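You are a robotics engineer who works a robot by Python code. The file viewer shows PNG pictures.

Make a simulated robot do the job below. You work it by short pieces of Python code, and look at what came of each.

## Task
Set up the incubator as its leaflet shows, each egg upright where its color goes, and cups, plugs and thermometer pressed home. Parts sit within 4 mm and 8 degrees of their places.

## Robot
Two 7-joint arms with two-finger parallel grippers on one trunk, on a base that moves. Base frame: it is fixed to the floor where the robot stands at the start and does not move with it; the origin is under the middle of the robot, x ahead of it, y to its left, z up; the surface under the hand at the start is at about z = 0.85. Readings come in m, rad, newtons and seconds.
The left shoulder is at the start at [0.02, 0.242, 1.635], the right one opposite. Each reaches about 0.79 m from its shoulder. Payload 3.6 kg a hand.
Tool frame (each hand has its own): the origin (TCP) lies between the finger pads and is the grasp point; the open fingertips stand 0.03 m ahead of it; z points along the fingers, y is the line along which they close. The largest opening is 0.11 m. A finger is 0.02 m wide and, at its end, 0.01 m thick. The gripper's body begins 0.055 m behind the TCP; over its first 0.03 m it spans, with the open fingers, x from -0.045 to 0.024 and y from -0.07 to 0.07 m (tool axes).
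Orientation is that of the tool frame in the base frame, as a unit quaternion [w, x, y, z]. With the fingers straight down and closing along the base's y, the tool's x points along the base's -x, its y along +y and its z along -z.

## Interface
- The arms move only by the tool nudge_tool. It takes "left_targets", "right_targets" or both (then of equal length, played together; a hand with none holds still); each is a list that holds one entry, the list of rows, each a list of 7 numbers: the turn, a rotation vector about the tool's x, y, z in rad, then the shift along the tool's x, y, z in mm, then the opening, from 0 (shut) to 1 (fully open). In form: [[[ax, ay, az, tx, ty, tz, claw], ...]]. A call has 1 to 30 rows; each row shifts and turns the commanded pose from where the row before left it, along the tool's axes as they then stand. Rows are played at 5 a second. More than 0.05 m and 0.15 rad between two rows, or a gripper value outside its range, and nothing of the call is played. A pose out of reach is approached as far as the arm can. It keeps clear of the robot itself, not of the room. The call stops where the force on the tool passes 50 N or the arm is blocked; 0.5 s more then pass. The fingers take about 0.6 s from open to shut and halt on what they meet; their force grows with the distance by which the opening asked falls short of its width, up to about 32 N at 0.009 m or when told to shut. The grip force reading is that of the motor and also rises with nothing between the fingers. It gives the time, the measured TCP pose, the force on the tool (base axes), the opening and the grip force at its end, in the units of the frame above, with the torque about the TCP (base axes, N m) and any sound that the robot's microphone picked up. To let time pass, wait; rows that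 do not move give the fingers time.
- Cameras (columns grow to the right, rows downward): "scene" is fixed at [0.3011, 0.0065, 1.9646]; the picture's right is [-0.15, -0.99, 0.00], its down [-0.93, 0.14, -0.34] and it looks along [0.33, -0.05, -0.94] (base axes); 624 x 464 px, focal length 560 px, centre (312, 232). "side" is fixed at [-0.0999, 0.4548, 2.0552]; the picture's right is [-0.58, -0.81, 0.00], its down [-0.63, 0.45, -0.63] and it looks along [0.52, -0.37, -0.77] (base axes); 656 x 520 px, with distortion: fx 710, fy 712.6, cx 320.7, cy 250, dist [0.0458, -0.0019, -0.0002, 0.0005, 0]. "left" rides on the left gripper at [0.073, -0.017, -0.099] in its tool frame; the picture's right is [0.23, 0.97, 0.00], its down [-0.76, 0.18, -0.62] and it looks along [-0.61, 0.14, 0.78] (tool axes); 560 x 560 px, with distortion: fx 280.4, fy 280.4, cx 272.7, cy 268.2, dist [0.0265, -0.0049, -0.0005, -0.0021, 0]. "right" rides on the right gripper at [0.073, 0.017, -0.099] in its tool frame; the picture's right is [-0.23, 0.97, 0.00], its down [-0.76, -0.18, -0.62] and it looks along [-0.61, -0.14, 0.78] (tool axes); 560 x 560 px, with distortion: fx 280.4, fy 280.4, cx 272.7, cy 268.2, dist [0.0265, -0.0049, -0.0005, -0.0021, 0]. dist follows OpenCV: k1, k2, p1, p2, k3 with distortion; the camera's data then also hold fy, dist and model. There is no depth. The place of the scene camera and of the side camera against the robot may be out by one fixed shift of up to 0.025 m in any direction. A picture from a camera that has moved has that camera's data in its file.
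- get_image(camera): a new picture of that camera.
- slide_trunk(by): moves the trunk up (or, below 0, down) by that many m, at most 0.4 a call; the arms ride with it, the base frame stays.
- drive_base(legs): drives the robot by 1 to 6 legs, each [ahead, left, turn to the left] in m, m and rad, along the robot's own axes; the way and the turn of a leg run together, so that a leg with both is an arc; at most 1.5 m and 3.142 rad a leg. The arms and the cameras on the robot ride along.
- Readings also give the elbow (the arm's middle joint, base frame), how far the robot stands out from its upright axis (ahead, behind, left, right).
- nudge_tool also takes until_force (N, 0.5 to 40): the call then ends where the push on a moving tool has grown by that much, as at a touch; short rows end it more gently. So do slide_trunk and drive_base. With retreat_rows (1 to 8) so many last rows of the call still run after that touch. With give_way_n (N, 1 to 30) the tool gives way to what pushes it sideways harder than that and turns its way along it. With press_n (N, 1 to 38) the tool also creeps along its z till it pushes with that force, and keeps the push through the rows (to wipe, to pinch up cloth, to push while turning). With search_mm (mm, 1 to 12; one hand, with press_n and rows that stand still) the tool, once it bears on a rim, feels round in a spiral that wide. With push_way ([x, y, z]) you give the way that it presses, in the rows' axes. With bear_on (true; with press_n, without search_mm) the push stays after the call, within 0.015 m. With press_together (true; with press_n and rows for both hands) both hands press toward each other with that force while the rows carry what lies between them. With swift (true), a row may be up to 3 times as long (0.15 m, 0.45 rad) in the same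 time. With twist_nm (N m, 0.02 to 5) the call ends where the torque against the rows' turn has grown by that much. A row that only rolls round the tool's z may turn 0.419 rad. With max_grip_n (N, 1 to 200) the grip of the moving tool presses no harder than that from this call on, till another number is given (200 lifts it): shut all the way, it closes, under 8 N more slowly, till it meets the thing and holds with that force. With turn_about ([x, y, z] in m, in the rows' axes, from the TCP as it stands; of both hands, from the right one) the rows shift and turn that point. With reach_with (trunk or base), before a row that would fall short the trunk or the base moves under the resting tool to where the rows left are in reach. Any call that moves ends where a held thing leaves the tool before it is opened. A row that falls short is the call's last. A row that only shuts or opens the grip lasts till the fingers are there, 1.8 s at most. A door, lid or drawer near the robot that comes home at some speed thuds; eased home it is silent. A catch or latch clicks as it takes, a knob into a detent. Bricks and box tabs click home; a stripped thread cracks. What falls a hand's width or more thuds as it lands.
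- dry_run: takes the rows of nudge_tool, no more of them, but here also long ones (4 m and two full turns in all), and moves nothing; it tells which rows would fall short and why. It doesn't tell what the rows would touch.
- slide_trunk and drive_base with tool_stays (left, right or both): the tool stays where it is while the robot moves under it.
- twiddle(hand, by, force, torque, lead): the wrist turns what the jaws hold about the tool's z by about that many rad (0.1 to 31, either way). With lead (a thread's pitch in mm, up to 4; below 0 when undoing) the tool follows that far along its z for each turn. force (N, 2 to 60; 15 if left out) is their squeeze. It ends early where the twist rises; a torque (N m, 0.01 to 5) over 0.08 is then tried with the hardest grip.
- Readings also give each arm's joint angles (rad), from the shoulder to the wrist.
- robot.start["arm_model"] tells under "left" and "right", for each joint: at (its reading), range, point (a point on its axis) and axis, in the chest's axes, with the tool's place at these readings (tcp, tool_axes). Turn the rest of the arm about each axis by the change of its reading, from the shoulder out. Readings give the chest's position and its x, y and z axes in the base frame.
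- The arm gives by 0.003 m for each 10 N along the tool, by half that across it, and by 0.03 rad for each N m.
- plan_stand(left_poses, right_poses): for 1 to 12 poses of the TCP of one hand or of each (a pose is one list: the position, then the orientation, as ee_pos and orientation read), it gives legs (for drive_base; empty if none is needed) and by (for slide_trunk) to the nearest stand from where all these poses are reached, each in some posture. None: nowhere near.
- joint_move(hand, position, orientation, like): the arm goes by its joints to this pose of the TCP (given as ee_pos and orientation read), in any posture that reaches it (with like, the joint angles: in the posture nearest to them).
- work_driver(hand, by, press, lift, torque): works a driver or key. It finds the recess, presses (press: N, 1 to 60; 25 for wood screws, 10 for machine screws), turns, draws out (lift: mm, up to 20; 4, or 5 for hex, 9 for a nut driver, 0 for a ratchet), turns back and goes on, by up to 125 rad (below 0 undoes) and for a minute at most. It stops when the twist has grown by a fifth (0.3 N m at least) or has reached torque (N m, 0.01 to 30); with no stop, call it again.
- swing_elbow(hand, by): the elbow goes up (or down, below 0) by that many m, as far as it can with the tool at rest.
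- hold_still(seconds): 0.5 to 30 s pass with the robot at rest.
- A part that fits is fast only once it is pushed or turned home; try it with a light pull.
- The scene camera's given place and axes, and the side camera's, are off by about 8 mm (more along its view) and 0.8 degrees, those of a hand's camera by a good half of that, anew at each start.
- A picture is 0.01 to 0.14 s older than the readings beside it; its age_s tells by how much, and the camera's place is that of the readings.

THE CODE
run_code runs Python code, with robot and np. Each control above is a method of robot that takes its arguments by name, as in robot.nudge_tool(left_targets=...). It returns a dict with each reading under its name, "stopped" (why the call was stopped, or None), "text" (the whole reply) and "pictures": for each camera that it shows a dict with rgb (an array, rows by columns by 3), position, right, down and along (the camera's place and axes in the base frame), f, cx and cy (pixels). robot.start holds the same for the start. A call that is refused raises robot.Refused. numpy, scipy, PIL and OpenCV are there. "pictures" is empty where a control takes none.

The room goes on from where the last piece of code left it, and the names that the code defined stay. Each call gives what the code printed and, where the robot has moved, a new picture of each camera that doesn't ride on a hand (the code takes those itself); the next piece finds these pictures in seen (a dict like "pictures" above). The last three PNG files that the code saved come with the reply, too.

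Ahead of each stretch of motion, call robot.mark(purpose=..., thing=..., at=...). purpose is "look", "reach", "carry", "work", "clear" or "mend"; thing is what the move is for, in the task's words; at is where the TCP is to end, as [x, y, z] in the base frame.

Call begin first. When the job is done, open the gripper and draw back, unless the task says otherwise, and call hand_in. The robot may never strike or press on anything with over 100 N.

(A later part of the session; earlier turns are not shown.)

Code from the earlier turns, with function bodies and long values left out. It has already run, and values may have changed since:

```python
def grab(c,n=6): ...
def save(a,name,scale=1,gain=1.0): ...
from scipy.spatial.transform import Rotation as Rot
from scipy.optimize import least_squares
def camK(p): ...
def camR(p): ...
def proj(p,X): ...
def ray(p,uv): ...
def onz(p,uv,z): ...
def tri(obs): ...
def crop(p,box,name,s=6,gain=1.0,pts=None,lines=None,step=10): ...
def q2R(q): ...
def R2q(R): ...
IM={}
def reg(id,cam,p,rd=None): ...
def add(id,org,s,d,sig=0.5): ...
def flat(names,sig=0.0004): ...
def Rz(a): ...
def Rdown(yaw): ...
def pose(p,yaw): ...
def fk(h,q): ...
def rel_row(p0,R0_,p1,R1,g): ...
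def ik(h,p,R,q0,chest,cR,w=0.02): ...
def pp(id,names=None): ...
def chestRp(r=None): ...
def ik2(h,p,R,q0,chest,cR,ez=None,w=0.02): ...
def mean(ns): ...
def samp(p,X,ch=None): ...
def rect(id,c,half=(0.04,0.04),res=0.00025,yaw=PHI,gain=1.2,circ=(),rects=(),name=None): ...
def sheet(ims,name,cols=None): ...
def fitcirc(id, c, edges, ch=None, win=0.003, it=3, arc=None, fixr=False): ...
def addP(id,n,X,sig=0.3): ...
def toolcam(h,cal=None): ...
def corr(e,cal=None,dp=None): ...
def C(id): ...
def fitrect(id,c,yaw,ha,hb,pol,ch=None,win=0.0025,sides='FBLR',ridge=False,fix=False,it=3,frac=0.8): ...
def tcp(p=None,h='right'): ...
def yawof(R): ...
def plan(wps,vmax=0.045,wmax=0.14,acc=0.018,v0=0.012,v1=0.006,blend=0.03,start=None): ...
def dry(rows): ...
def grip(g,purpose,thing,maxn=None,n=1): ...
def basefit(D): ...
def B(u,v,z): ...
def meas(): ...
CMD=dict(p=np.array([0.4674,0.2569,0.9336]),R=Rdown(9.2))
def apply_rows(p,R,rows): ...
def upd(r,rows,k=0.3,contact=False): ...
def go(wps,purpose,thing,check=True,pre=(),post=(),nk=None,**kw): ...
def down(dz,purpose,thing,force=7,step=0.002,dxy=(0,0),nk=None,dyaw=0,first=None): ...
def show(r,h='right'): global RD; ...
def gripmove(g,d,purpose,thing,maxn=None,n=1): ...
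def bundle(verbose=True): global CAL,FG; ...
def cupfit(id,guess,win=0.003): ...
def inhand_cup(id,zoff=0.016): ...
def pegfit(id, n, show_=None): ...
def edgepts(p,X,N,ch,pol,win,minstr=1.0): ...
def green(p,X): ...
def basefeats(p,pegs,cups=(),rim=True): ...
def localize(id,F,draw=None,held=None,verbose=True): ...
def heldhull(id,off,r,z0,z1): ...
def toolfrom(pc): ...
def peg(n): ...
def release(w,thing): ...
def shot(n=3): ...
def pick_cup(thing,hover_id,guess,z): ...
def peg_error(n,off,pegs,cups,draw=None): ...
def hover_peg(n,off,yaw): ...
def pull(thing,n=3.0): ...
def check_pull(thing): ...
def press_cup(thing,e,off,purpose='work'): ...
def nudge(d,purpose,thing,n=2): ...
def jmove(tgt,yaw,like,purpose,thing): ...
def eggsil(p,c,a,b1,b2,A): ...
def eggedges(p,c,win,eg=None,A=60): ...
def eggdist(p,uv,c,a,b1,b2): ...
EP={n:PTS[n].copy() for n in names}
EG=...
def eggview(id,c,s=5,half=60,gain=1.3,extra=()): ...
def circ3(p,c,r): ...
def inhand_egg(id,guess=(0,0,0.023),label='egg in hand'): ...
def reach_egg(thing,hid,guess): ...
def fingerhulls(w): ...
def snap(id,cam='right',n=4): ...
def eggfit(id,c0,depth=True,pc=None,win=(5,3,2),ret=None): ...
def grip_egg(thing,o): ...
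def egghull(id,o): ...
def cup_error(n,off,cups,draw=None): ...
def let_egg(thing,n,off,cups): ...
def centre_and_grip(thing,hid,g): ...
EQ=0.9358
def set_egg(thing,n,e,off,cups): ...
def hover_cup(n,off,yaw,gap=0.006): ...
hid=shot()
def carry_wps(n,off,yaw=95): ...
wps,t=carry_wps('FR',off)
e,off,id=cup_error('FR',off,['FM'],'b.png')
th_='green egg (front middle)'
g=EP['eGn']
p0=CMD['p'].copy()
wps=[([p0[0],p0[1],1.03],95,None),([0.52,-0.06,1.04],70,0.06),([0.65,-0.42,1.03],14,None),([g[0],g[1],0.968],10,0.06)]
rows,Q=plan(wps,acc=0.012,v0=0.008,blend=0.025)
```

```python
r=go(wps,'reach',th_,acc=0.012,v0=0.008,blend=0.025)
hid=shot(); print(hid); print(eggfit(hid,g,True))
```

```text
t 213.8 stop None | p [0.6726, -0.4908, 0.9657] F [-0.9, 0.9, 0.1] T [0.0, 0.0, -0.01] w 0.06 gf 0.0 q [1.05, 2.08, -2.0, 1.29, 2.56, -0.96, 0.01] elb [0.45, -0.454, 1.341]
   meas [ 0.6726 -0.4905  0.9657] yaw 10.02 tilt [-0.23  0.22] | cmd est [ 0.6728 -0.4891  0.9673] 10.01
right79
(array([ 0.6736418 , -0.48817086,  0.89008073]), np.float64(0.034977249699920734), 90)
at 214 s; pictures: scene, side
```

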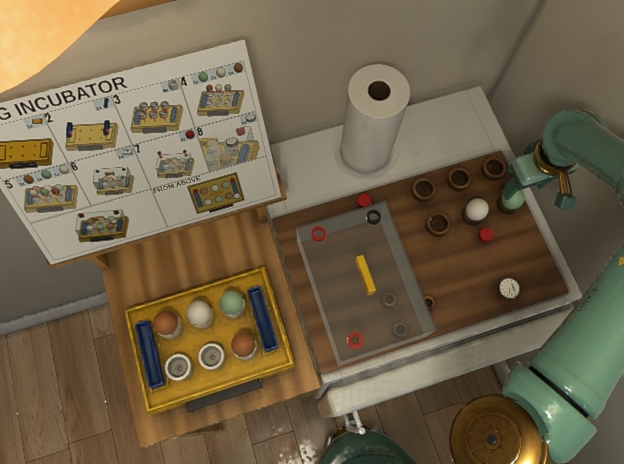

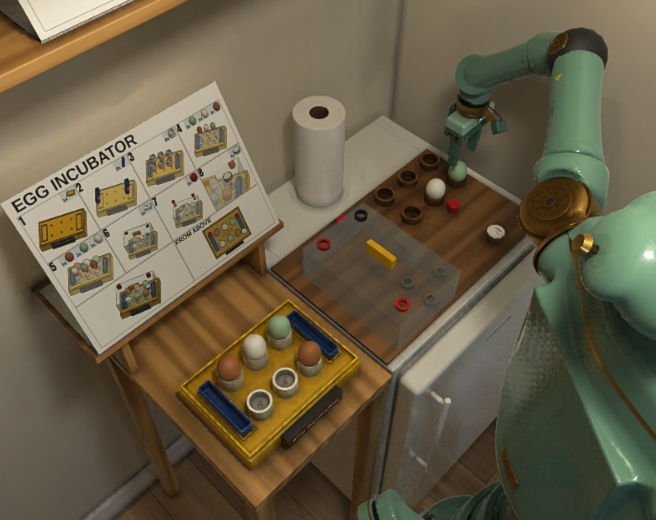

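```python
off=centre_and_grip(th_,hid,g)
def carry_wps(n,off,yaw=95,bias=(0.0015,0,0)):
    t=hover_cup(n,off,yaw)+bias; p0=CMD['p'].copy()
    return [([p0[0],p0[1],1.005],None,None),([0.60,-0.27,1.045],35,None),([0.50,-0.02,1.045],78,None),([t[0],t[1],1.036],yaw,None),(t,yaw,None)],t
wps,t=carry_wps('FM',off)
rows,Q=plan(wps,acc=0.012,v0=0.008,v1=0.005,blend=0.025); print(len(rows),t); print(dry(rows+[[0,0,0,0,0,9,0]])[:900])
```

```text
egg seen [ 0.6736 -0.4882  0.8901] 0.03 90
t 215.3 stop None | p [0.6741, -0.488, 0.9131] F [-0.1, -0.2, -0.2] T [-0.03, -0.02, -0.01] w 0.06 gf 0.1 q [1.18, 1.96, -2.22, 1.2, 2.59, -0.84, -0.07] elb [0.468, -0.444, 1.306]
   meas [ 0.6738 -0.4882  0.9127] yaw 10.13 tilt [ 0.   -0.36] | cmd est [ 0.6738 -0.4879  0.9136] 10.04
before closing [ 0.49  1.67 23.01] res 0.1 87
t 215.6 stop None | p [0.6744, -0.4872, 0.9136] F [0.1, 0.4, 0.2] T [-0.02, 0.01, -0.03] w 0.06 gf 0.0 q [1.18, 1.96, -2.21, 1.21, 2.58, -0.84, -0.06] elb [0.471, -0.443, 1.304]
   meas [ 0.6738 -0.4869  0.9136] yaw 10.09 tilt [ 0.04 -0.33] | cmd est [ 0.6736 -0.4867  0.9136] 10.06
before closing [ 0.47  0.07 23.03] res 0.09 89
t 217.4 stop None | p [0.6745, -0.4876, 0.9136] F [2.5, -0.8, 1.3] T [0.0, -0.03, -0.01] w 0.041 gf 7.0 q [1.18, 1.96, -2.22, 1.2, 2.58, -0.84, -0.07] elb [0.468, -0.448, 1.304]
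   right_mean force : [0.46, -0.3, 0.28]
   meas [ 0.6737 -0.4879  0.914 ] yaw 10.08 tilt [ 0.15 -0.05] | cmd est [ 0.6736 -0.4871  0.9137] 10.06
egg in hand [ 0.67  0.57 22.93] res 0.05 58
22 [0.44768856 0.14537386 0.96473047]
every row is in reach
at 217 s; pictures: scene, side
```

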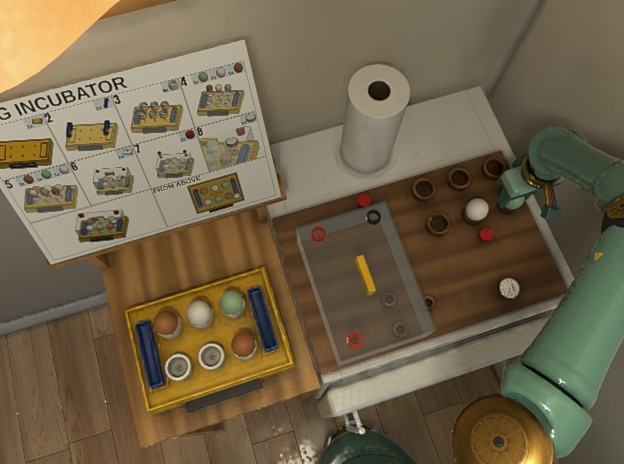

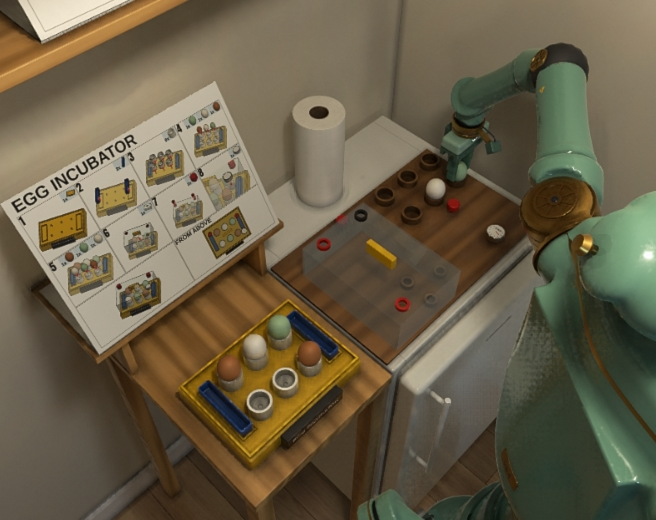

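```python
r=go(wps,'carry',th_,acc=0.012,v0=0.008,v1=0.005,blend=0.025)
e,off,id=cup_error('FM',off,['FL'],'b.png')
```

```text
t 222.4 stop None | p [0.4475, 0.1449, 0.9662] F [0.4, -0.1, 0.4] T [0.01, 0.02, 0.01] w 0.041 gf 7.8 q [0.78, 0.63, -0.71, 1.74, 1.82, -2.39, 1.04] elb [0.485, -0.132, 1.087]
   meas [0.4469 0.1455 0.967 ] yaw 94.92 tilt [0.22 0.04] | cmd est [0.4475 0.1454 0.9654] 94.98
egg in hand [ 0.58  0.46 23.72] res 0.08 58
loc right83 [ 0.13  0.6  -0.36] [-0.02  0.01 -0.02] {np.str_('cupFL'): (24, -0.01), np.str_('rimBhi'): (7, 0.01), np.str_('rimBho'): (3, 0.08), np.str_('rimFhi'): (22, 0.15), np.str_('rimFho'): (25, -0.1)}
egg - seat mm [0.39 0.34 8.29]
at 222 s; pictures: scene, side, b.png
```

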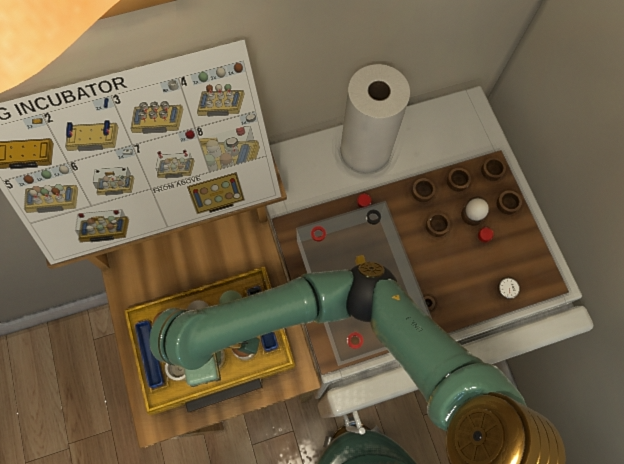

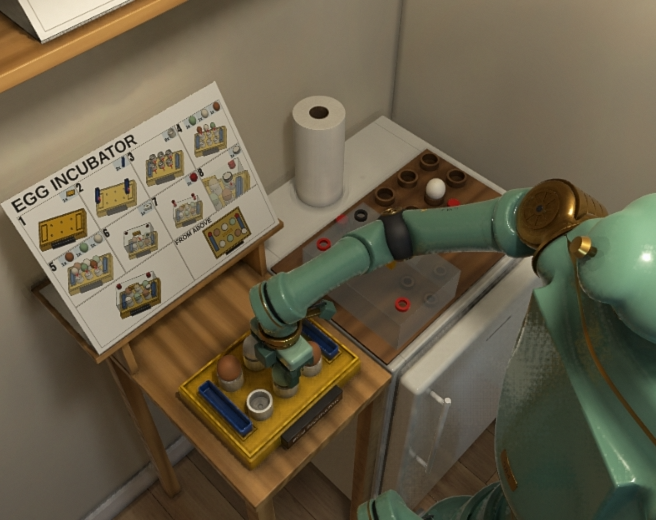

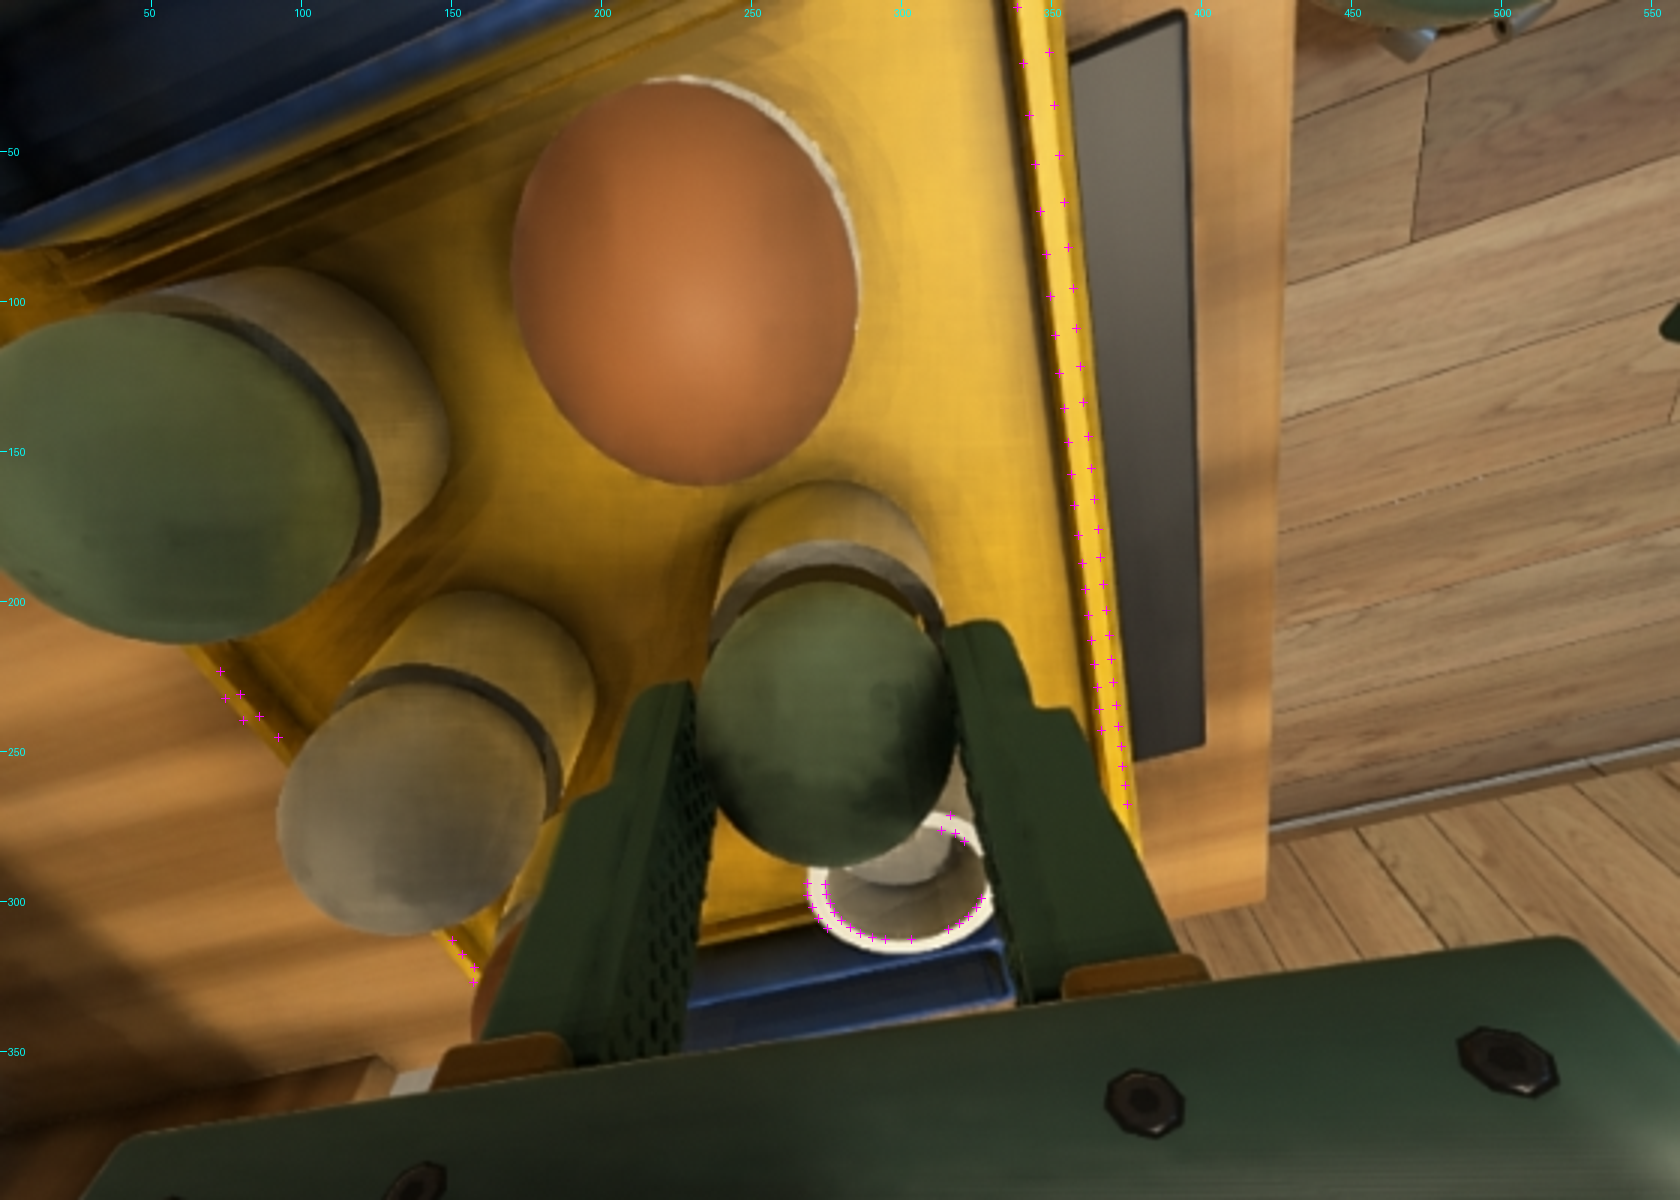

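```python
id,o=set_egg(th_,'FM',e,off,['FL'])
idFM=id
th_='white egg (front left)'; g=EP['eWn']
p0=CMD['p'].copy()
wps=[([p0[0],p0[1],1.035],95,None),([0.51,-0.04,1.04],70,0.06),([0.64,-0.345,1.03],14,None),([g[0],g[1],0.968],10,0.06)]
rows,Q=plan(wps,acc=0.012,v0=0.008,blend=0.025); print(len(rows)); print(dry(rows)[:600])
```

```text
t 225.2 stop stopped in row 11 (right hand): the force on the tool changed by as much as was asked; the | p [0.4464, 0.1452, 0.9578] F [-0.6, -2.0, -0.4] T [-0.06, 0.01, -0.01] w 0.041 gf 7.8 q [0.76, 0.62, -0.7, 1.73, 1.79, -2.37, 1.02] elb [0.481, -0.137, 1.083]
   meas [0.4461 0.1458 0.9583] yaw 94.90 tilt [ 0.14 -0.02] | cmd est [0.4472 0.1452 0.9583] 94.98
egg in hand [ 0.32  0.38 23.94] res 0.08 57
loc right84 [ 0.33 -0.14  0.43] [-0.01  0.03 -0.01] {np.str_('cupFL'): (31, -0.02), np.str_('rimBhi'): (7, 0.01), np.str_('rimFhi'): (23, 0.18), np.str_('rimFho'): (25, -0.2)}
egg - seat mm [ 0.1   0.04 -0.26]
t 226.0 stop None | p [0.4468, 0.1461, 0.9568] F [-0.1, 0.0, 0.5] T [0.03, -0.01, 0.02] w 0.0562 gf 0.0 q [0.76, 0.61, -0.7, 1.72, 1.79, -2.37, 1.01] elb [0.482, -0.132, 1.083]
   right_mean force : [-0.59, -0.59, 0.33]
after release [ 1.6   0.96 23.96] res 0.09 84
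egg - seat mm [ 0.02  0.11 -0.89]
19
every row is in reach
at 226 s; pictures: scene, side
```

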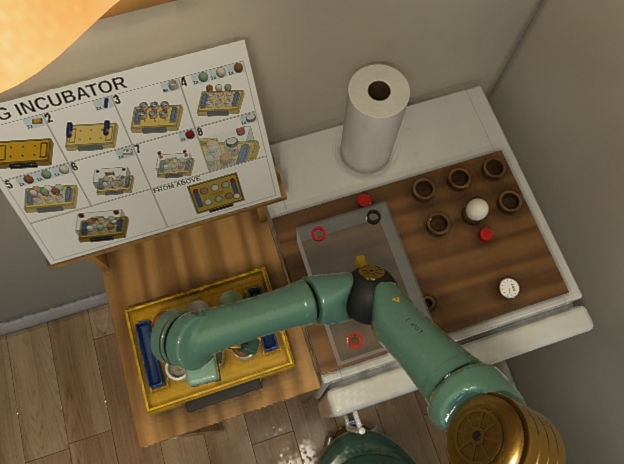

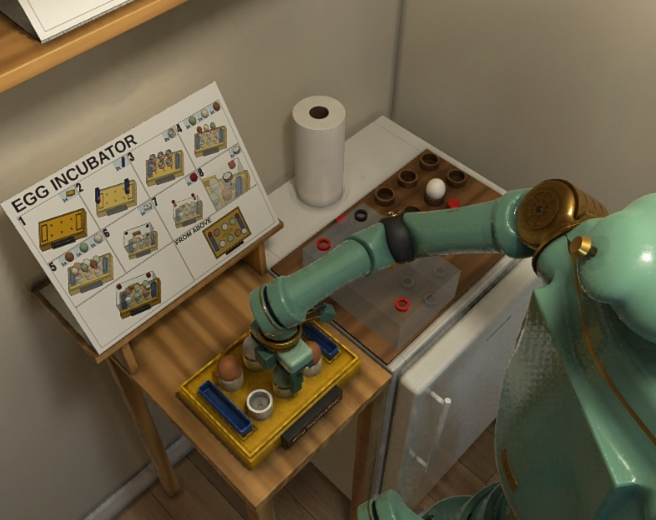

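```python
r=go(wps,'reach',th_,acc=0.012,v0=0.008,blend=0.025)
hid=shot(); print(hid); print(eggfit(hid,g,True))
crop(IM[hid]['p'],(0,0,560,420),'a.png',2.6,1.3,step=50)
```

```text
t 230.6 stop None | p [0.66, -0.4091, 0.969] F [-1.2, -0.2, -0.2] T [-0.01, 0.03, 0.01] w 0.0645 gf 0.0 q [0.82, 2.09, -1.76, 1.57, 2.4, -0.83, 0.27] elb [0.463, -0.432, 1.365]
   meas [ 0.6605 -0.4097  0.9683] yaw 10.03 tilt [-0.26  0.16] | cmd est [ 0.6602 -0.4096  0.9681] 10.01
right86
(array([ 0.65984987, -0.40953334,  0.89050488]), np.float64(0.07999135210946459), 90)
Traceback (most recent call last):
  File "code93", line 3, in <module>
    crop(IM[hid]['p'],(0,0,560,420),'a.png',2.6,1.3,step=50)
    ~~~~^^^^^^^^^^^^^^^^^^^^^^^^^^^^^^^^^^^^^^^^^^^^^^^^^^^^
  File "code4", line 36, in crop
    im=Image.fromarray(a).resize((a.shape[1]*s,a.shape[0]*s),Image.BICUBIC)
TypeError: 'float' object cannot be interpreted as an integer
at 231 s; pictures: scene, side
```

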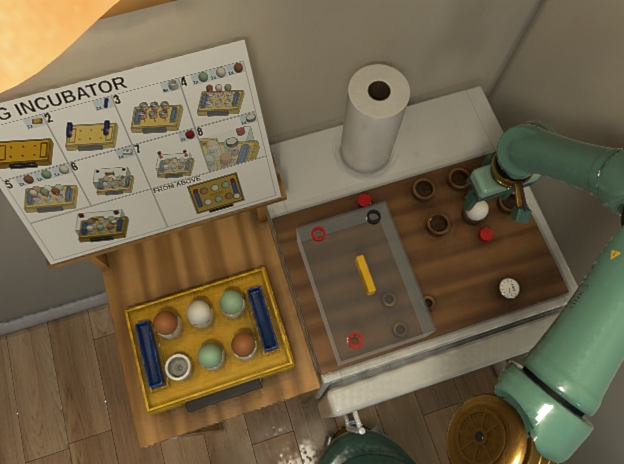

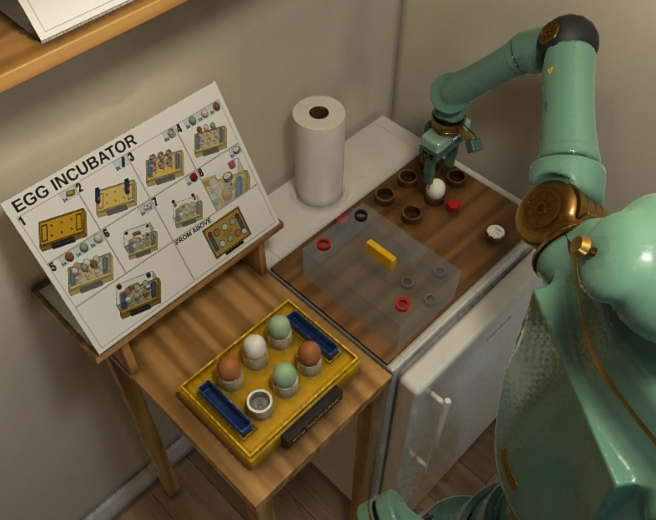

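```python
off=centre_and_grip(th_,hid,g)
wps,t=carry_wps('FL',off,bias=(0.001,0,-0.001))
rows,Q=plan(wps,acc=0.012,v0=0.008,v1=0.005,blend=0.025); print(len(rows),t); print(dry(rows+[[0,0,0,0,0,9,0]])[:900])
crop(IM[hid]['p'],(0,0,560,420),'a.png',3,1.3,step=50)
```

```text
egg seen [ 0.6598 -0.4095  0.8905] 0.08 90
t 232.4 stop None | p [0.6603, -0.4083, 0.9147] F [0.2, -0.3, -0.7] T [-0.02, 0.0, -0.03] w 0.0651 gf 0.1 q [0.86, 1.96, -1.91, 1.49, 2.39, -0.69, 0.22] elb [0.48, -0.424, 1.335]
   meas [ 0.6602 -0.4086  0.9144] yaw 9.89 tilt [0.1  0.18] | cmd est [ 0.6596 -0.409   0.9141] 9.97
before closing [ 0.07 -0.11 23.34] res 0.08 90
t 234.4 stop None | p [0.6604, -0.4086, 0.915] F [2.0, -1.1, 1.7] T [-0.02, -0.06, 0.03] w 0.0408 gf 8.0 q [0.86, 1.96, -1.91, 1.49, 2.39, -0.69, 0.22] elb [0.485, -0.423, 1.332]
   right_mean force : [0.15, -0.26, 0.36]
   meas [ 0.6603 -0.4089  0.9146] yaw 9.89 tilt [0.07 0.14] | cmd est [ 0.6598 -0.409   0.9143] 9.95
egg in hand [ 0.3   0.57 23.48] res 0.06 60
22 [0.43743681 0.20521767 0.96428367]
every row is in reach
at 234 s; pictures: scene, side, a.png
```

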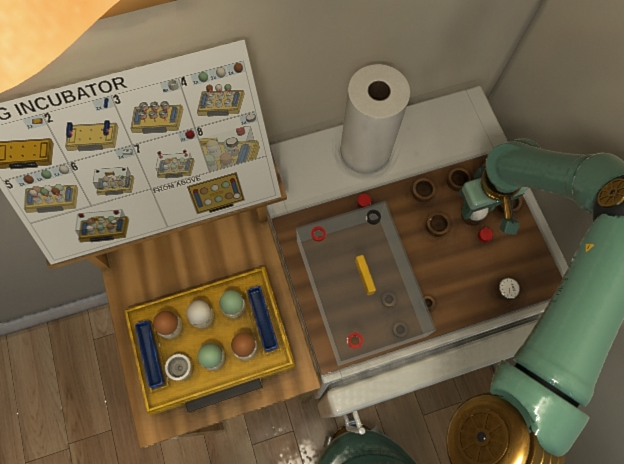

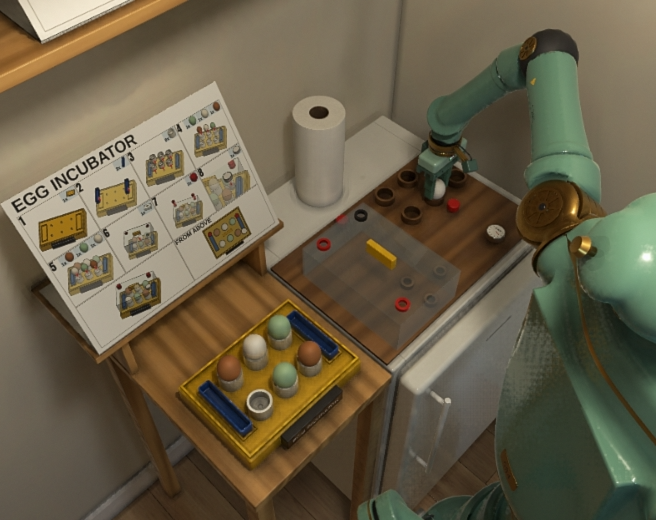

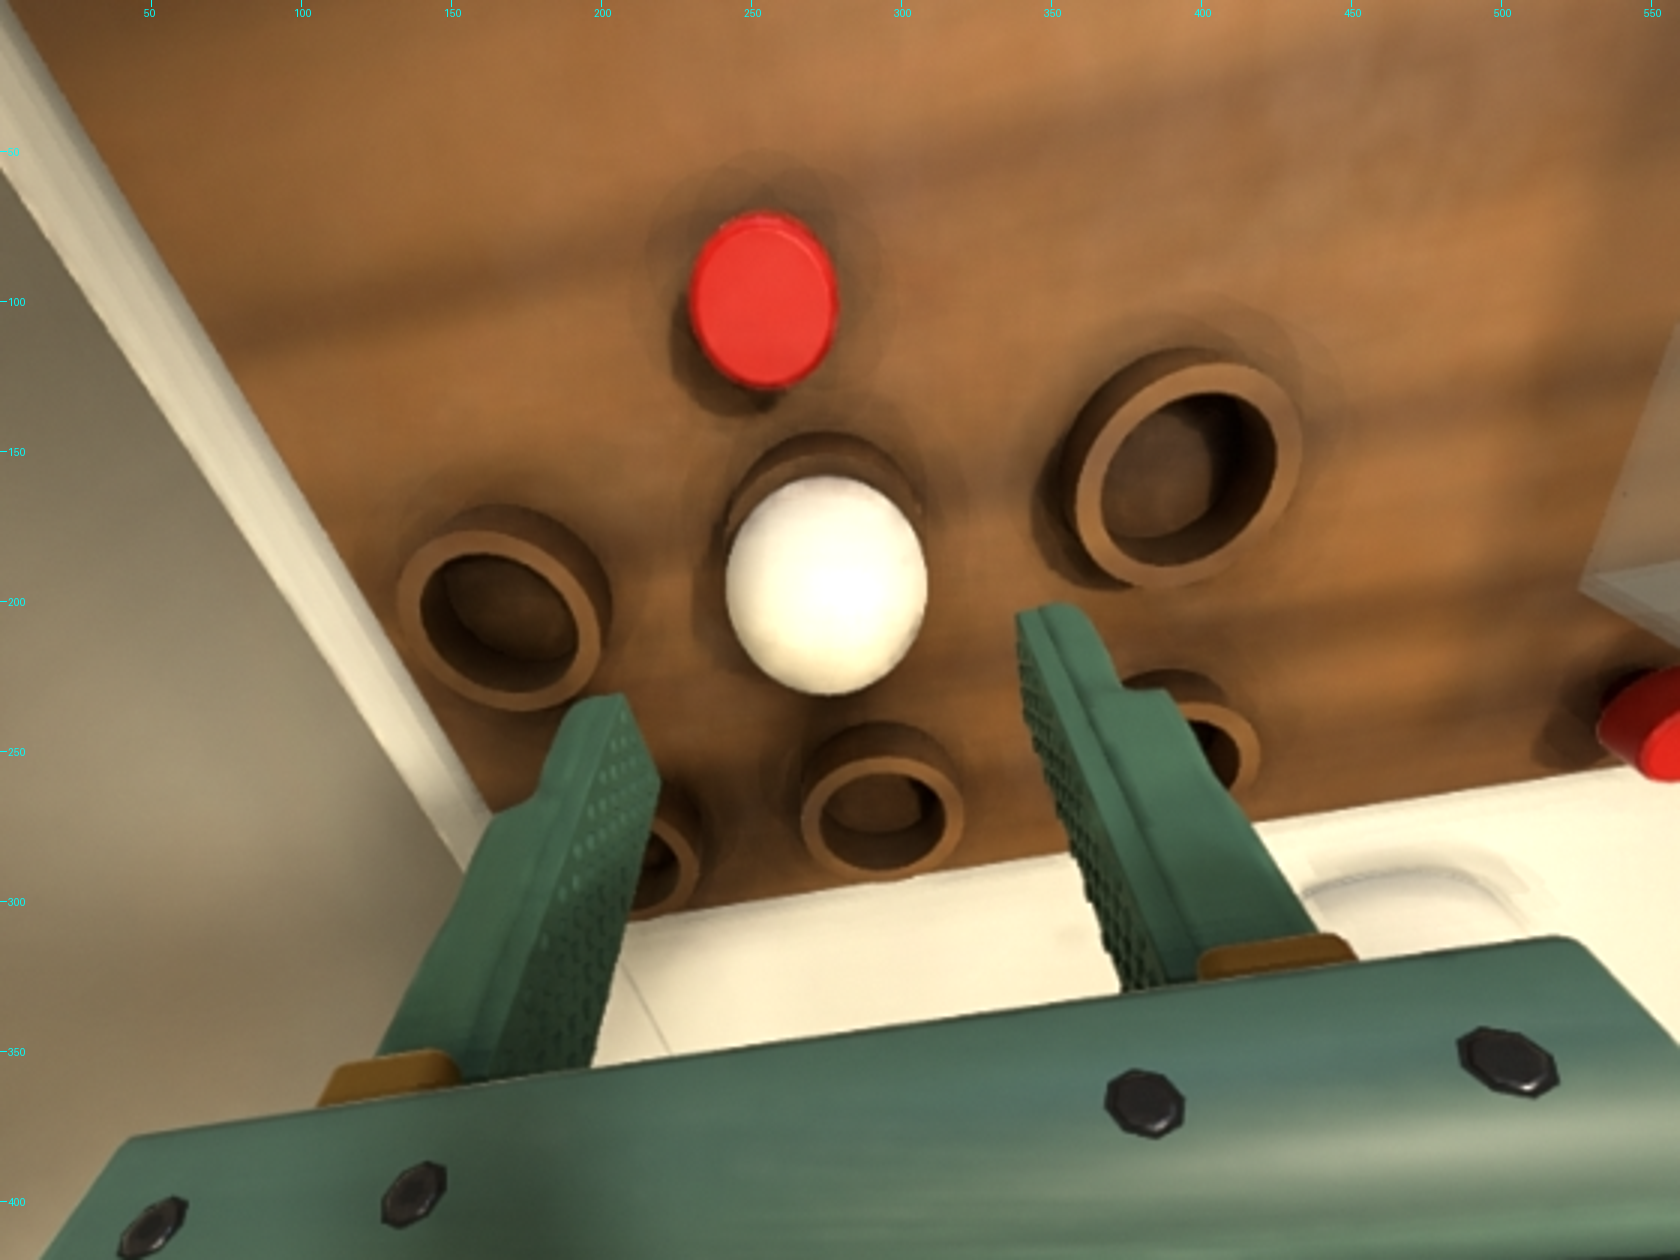

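```python
r=go(wps,'carry',th_,acc=0.012,v0=0.008,v1=0.005,blend=0.025)
e,off,id=cup_error('FL',off,[],'b.png')
for n in ['FM','BM','BL']:
    c,e_,m=eggfit(id,np.r_[peg(n)[:2],EQ],True); print(n,((c-np.r_[peg(n)[:2],EQ])*1000).round(2),round(e_,2),m)
```

```text
t 239.2 stop None | p [0.4365, 0.2061, 0.9635] F [0.9, -0.8, -0.3] T [0.01, -0.01, -0.01] w 0.0409 gf 7.7 q [0.93, 0.48, -0.82, 1.48, 1.73, -2.3, 0.94] elb [0.466, -0.078, 1.103]
   meas [0.4361 0.2064 0.9629] yaw 95.21 tilt [ 0.15 -0.18] | cmd est [0.437  0.2056 0.9639] 95.06
egg in hand [ 0.43  0.6  23.57] res 0.13 52
loc right89 [-0.4  -0.06  2.07] [-0.01  0.01 -0.02] {np.str_('rimBhi'): (5, 0.0), np.str_('rimFhi'): (20, 0.2), np.str_('rimFho'): (23, -0.2)}
egg - seat mm [-1.12  0.33  4.99]
FM [ 0.72 -0.58 -2.45] 0.08 85
BM [ 0.56 -0.71 -0.8 ] 0.1 59
BL [ 0.5  -0.94 -0.74] 0.14 73
at 239 s; pictures: scene, side, b.png
```

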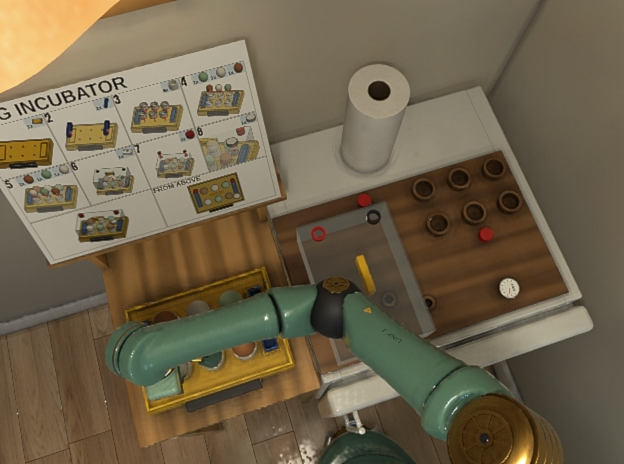

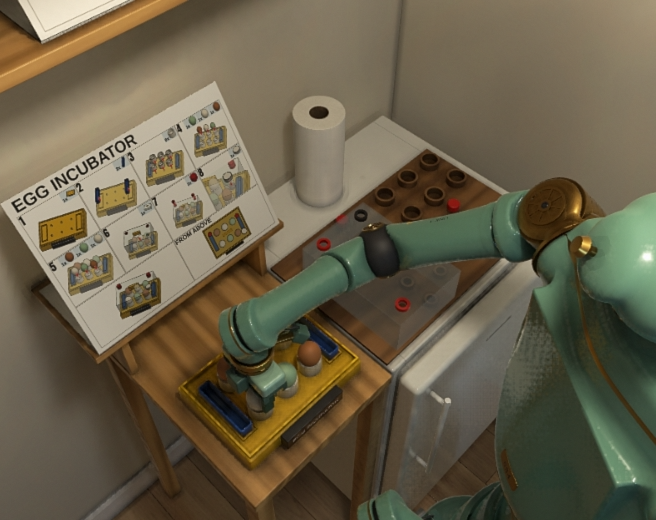

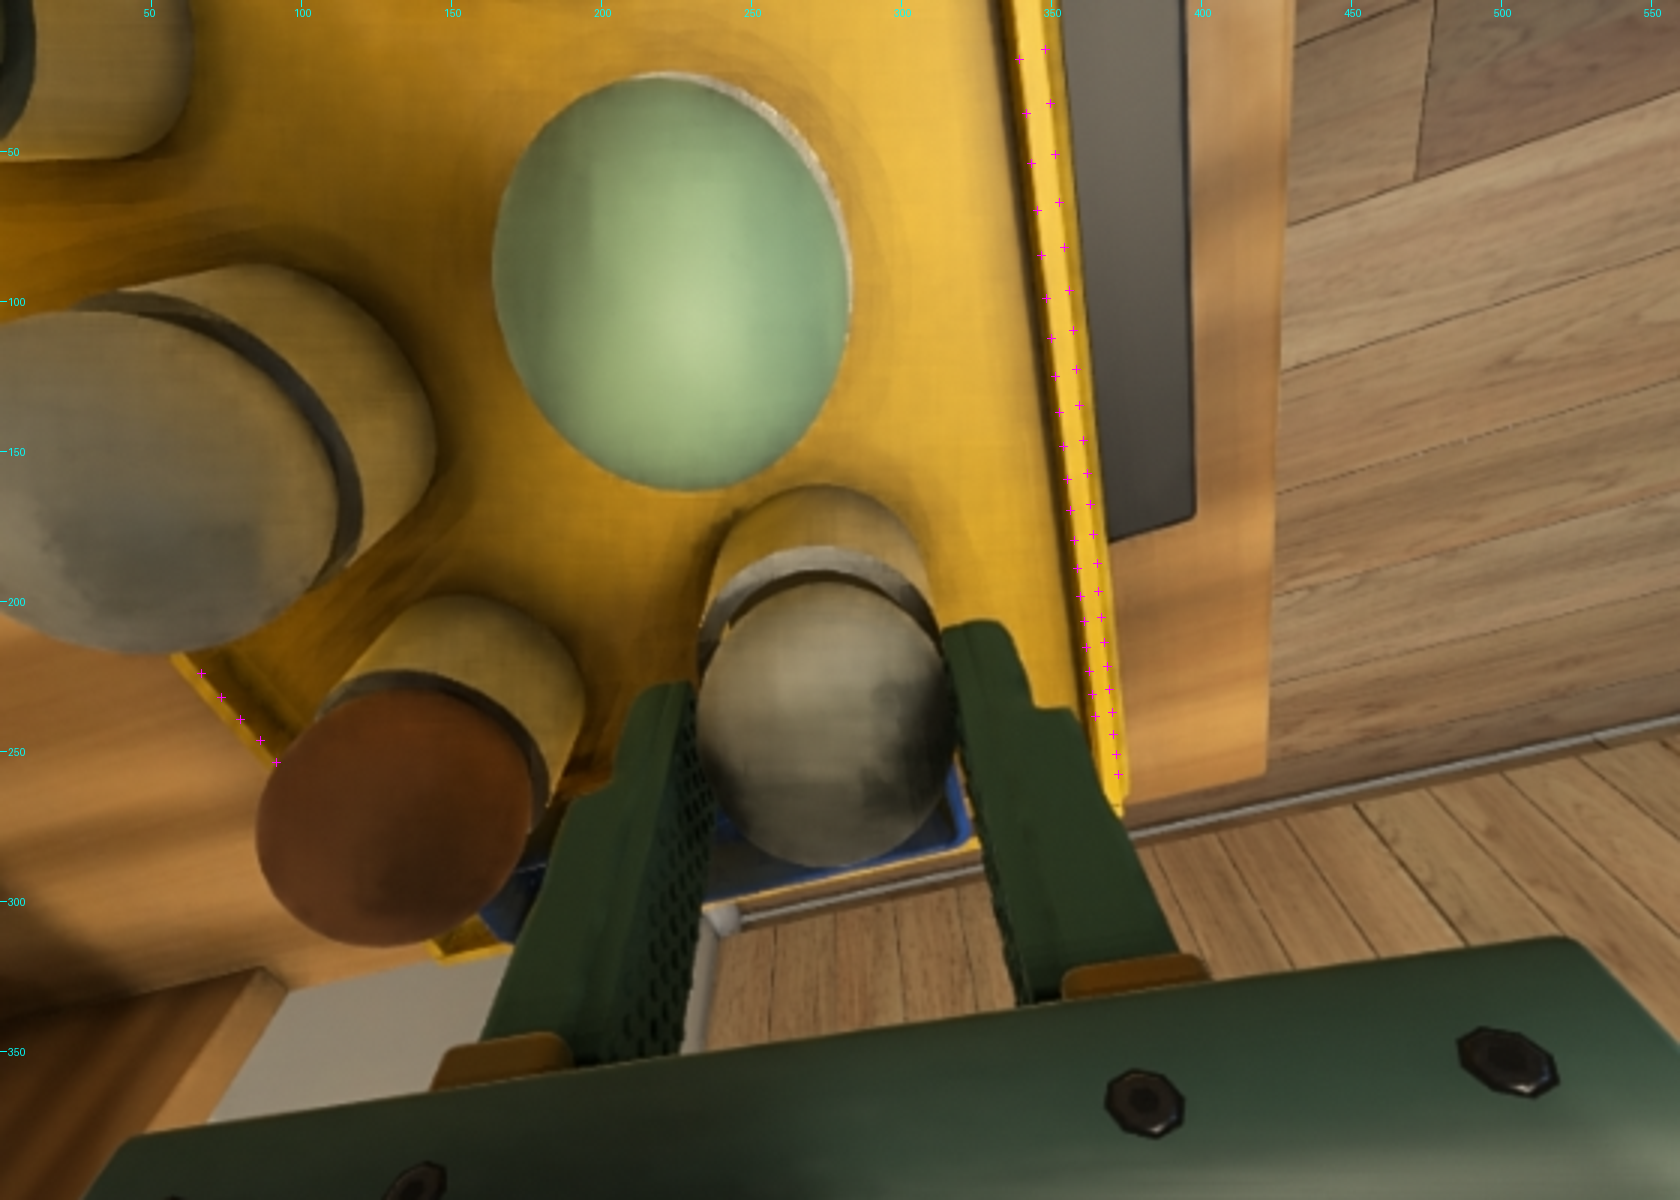

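```python
def cup_error_nb(n,off,nb=('FM','BM','BL')):
    id=shot(); o,e_,m=inhand_egg(id,off); p,R=tcp(IM[id]['p'])
    D=[eggfit(id,np.r_[peg(k)[:2],EQ],True)[0]-np.r_[peg(k)[:2],EQ] for k in nb]
    e=p+R@o-np.r_[peg(n)[:2],EQ]-np.mean(D,0); print('egg - seat (neighbours) mm',(e*1000).round(2)); return e,o,id
e2,o2,id=cup_error_nb('FL',off)
e=np.array([(e[0]+e2[0])/2,e2[1],(e[2]+e2[2])/2]); print(e)
assert np.linalg.norm(e[:2])<0.002
r=down(e[2]+0.0025,'carry',th_,force=4,step=0.001,dxy=-0.75*e[:2])
e,o2,id=cup_error_nb('FL',off)
if np.linalg.norm(e[:2])<0.001 and abs(e[2])<0.002:
    release(0.056,th_); e,o,id=cup_error_nb('FL',o2); idFL=id
crop(IM[id]['p'],(0,0,560,400),'a.png',3,1.5,step=50)
```

```text
egg in hand [ 0.45  0.62 23.48] res 0.11 51
egg - seat (neighbours) mm [-1.39  1.    4.35]
[-0.00125033  0.00099986  0.00467118]
t 241.2 stop stopped in row 7 (right hand): the force on the tool changed by as much as was asked; the  | p [0.437, 0.2054, 0.9603] F [-1.3, -2.0, 1.9] T [-0.05, 0.06, 0.06] w 0.0409 gf 7.8 q [0.92, 0.48, -0.82, 1.48, 1.72, -2.28, 0.92] elb [0.467, -0.079, 1.097]
   meas [0.4369 0.2056 0.9606] yaw 95.15 tilt [ 0.18 -0.18] | cmd est [0.438  0.2048 0.9606] 95.06
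egg in hand [-0.06  0.39 24.13] res 0.11 57
egg - seat (neighbours) mm [-0.11  0.38  0.52]
t 241.7 stop None | p [0.4373, 0.2058, 0.9598] F [-0.8, 0.7, -0.5] T [0.01, 0.01, -0.03] w 0.0558 gf 0.1 q [0.92, 0.48, -0.82, 1.48, 1.72, -2.28, 0.92] elb [0.469, -0.076, 1.1]
   right_mean force : [-0.4, -0.26, 0.37]
egg in hand [ 0.42  0.8  23.44] res 0.1 83
egg - seat (neighbours) mm [-0.16  0.2   0.73]
at 242 s; pictures: scene, side, a.png
```

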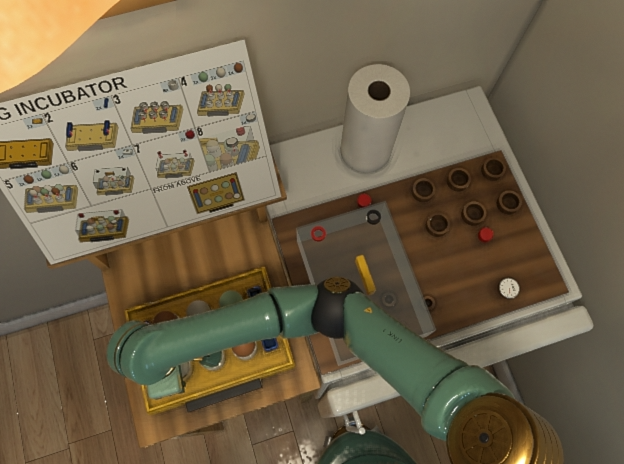

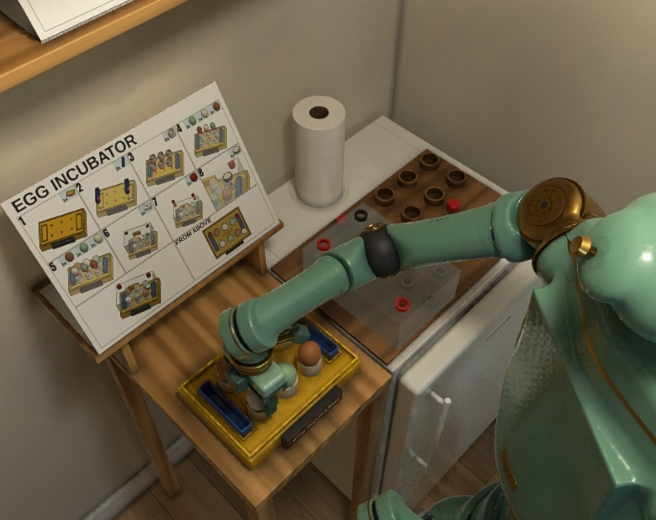

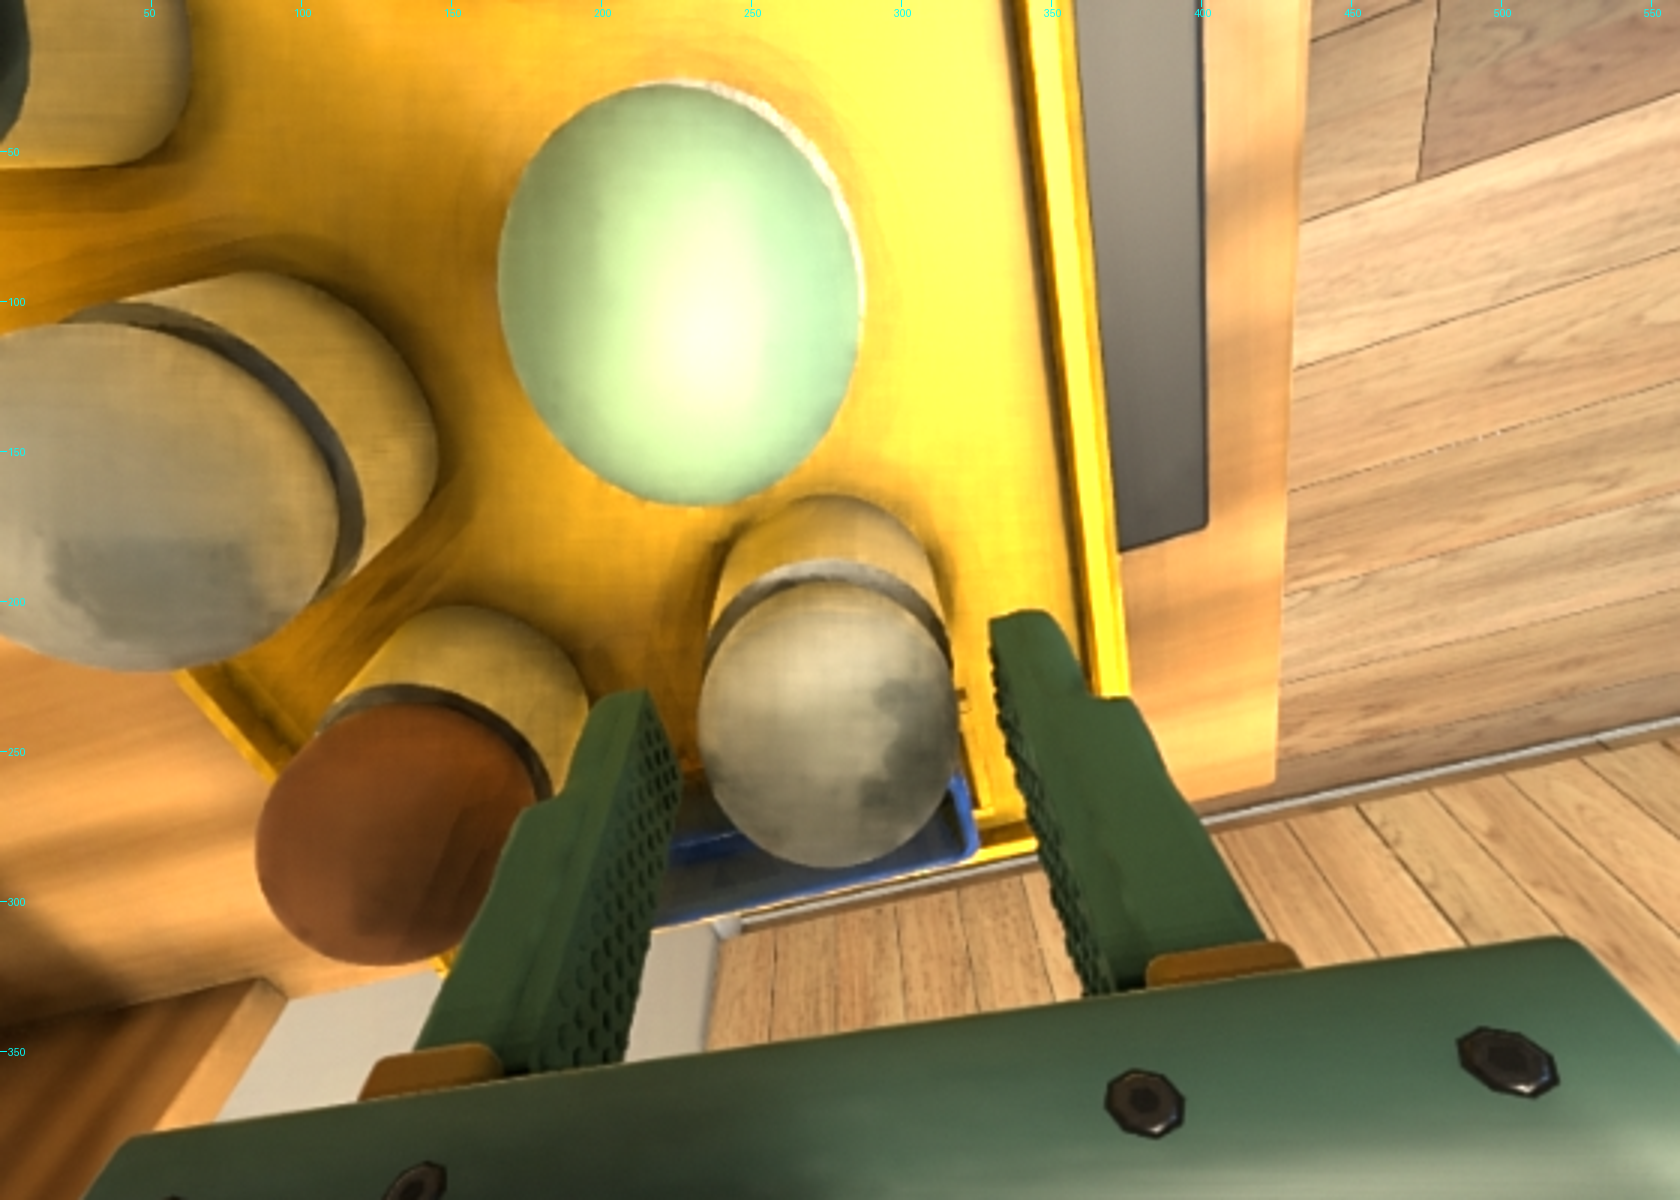

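```python
print([ (k,np.round(tcp(IM[k]['p'])[0],3).tolist()) for k in IM if k.startswith('right') and k[5:].isdigit() and int(k[5:])>=50])
```

```text
[('right50', [0.752, -0.475, 0.913]), ('right51', [0.752, -0.475, 0.913]), ('right52', [0.538, 0.101, 0.972]), ('right53', [0.534, 0.098, 0.964]), ('right54', [0.534, 0.098, 0.958]), ('right55', [0.534, 0.098, 0.958]), ('right56', [0.74, -0.396, 0.97]), ('right57', [0.74, -0.4, 0.914]), ('right58', [0.738, -0.396, 0.914]), ('right59', [0.739, -0.396, 0.914]), ('right60', [0.524, 0.157, 0.969]), ('right61', [0.525, 0.158, 0.962]), ('right62', [0.526, 0.158, 0.961]), ('right63', [0.526, 0.158, 0.96]), ('right64', [0.526, 0.157, 0.958]), ('right65', [0.727, -0.318, 0.968]), ('right66', [0.726, -0.318, 0.915]), ('right67', [0.727, -0.317, 0.915]), ('right68', [0.515, 0.219, 0.965]), ('right69', [0.514, 0.219, 0.961]), ('right70', [0.516, 0.218, 0.961]), ('right71', [0.648, -0.33, 0.967]), ('right72', [0.648, -0.331, 0.914]), ('right73', [0.647, -0.33, 0.913]), ('right74', [0.647, -0.33, 0.914]), ('right75', [0.454, 0.085, 0.964]), ('right76', [0.455, 0.086, 0.964]), ('right77', [0.456, 0.085, 0.96]), ('right78', [0.455, 0.083, 0.959]), ('right79', [0.673, -0.49, 0.966]), ('right80', [0.673, -0.488, 0.912]), ('right81', [0.673, -0.487, 0.914]), ('right82', [0.673, -0.488, 0.914]), ('right83', [0.446, 0.146, 0.968]), ('right84', [0.446, 0.146, 0.959]), ('right85', [0.447, 0.147, 0.958]), ('right86', [0.661, -0.41, 0.968]), ('right87', [0.66, -0.409, 0.914]), ('right88', [0.66, -0.409, 0.914]), ('right89', [0.436, 0.207, 0.962]), ('right90', [0.436, 0.207, 0.962]), ('right91', [0.437, 0.206, 0.961]), ('right92', [0.437, 0.206, 0.96])]
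at 242 s; pictures: none, as the robot has not moved
```

```python
def rotcam(p,c,w):
    Rm=Rot.from_rotvec([w[0],w[1],0]).as_matrix().T; q=dict(p)
    q['position']=c+Rm@(p['position']-c); q['right'],q['down'],q['along']=(Rm@camR(p)).T; return q
def eggtilt(n,ids):
    c0=np.r_[peg(n)[:2],EQ]; out=[]
    for id in ids:
        ret=[]; c,e_,m=eggfit(id,c0,True,ret=ret); uv,res=ret[0]; p=C(id)
        f=lambda x:np.r_[eggdist(rotcam(p,x[:3],x[3:]*100),uv,x[:3],EG['a'],EG['b1'],EG['b2'])]
        s=least_squares(f,np.r_[c,0,0],loss='cauchy',f_scale=0.25,x_scale=0.001)
        J=s.jac; cov=np.linalg.pinv(J.T@J)*0.15**2
        print(n,id,'upright fit res %.2f n %d/%d'%(e_,m,len(uv)),'| tilt',np.degrees(s.x[3:]*100).round(1),'+-',np.degrees(np.sqrt(np.diag(cov))[3:]*100).round(1),'res %.2f'%np.median(np.abs(s.fun)),((s.x[:3]-c0)*1000).round(1))
eggtilt('BR',['right55','right64','right78','right85'])
eggtilt('BM',['right64','right70','right85','right92'])
eggtilt('BL',['right70','right92'])
eggtilt('FR',['right78','right85'])
eggtilt('FM',['right85','right92'])
eggtilt('FL',['right92'])
```

```text
BR right55 upright fit res 0.09 n 86/90 | tilt [0.9 0.4] +- [1.  0.6] res 0.09 [-1.   0.1 -1.4]
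BR right64 upright fit res 0.08 n 86/90 | tilt [2.5 0.6] +- [1.  1.2] res 0.07 [ 1.7 -1.1 -0.5]
BR right78 upright fit res 0.10 n 59/60 | tilt [ 5.4 -4.7] +- [1.7 1.4] res 0.07 [-0.3 -0.7 -0.9]
BR right85 upright fit res 0.12 n 59/60 | tilt [ 0.6 -5.1] +- [1.7 1.5] res 0.13 [ 0.4 -0.1 -1.2]
BM right64 upright fit res 0.08 n 85/90 | tilt [1.7 0.2] +- [0.9 0.6] res 0.08 [ 1.5 -1.1  0.4]
BM right70 upright fit res 0.12 n 83/88 | tilt [-3.2  6. ] +- [0.9 0.9] res 0.08 [-0.2 -0.9  1.5]
BM right85 upright fit res 0.12 n 59/63 | tilt [6.2 0.3] +- [1.3 1.2] res 0.05 [-0.4 -0.8  1.4]
BM right92 upright fit res 0.12 n 60/62 | tilt [-4.   1.6] +- [1.7 1.6] res 0.11 [ 1.3 -0.3 -0.4]
BL right70 upright fit res 0.14 n 79/90 | tilt [-1.1  1.8] +- [1.  0.7] res 0.14 [0.2 0.  0.2]
BL right92 upright fit res 0.10 n 55/61 | tilt [ 2.5 -0.8] +- [1.6 1.4] res 0.08 [ 0.2 -0.9  1.6]
FR right78 upright fit res 0.10 n 86/90 | tilt [0.8 0.1] +- [0.9 0.6] res 0.09 [-0.5 -0.7 -1.9]
FR right85 upright fit res 0.07 n 88/89 | tilt [ 3.6 -3.1] +- [1.5 1.7] res 0.04 [ 0.8 -0.1 -1.5]
FM right85 upright fit res 0.09 n 85/90 | tilt [-0.1 -0.2] +- [0.9 0.6] res 0.09 [ 0.5  0.1 -2. ]
FM right92 upright fit res 0.06 n 87/90 | tilt [1.  0.5] +- [1.1 1.2] res 0.06 [ 0.5 -0.2 -0.5]
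FL right92 upright fit res 0.10 n 83/90 | tilt [ 1.8 -0.4] +- [1.  0.6] res 0.09 [ 0.4 -0.4  1.6]
at 242 s; pictures: none, as the robot has not moved
```

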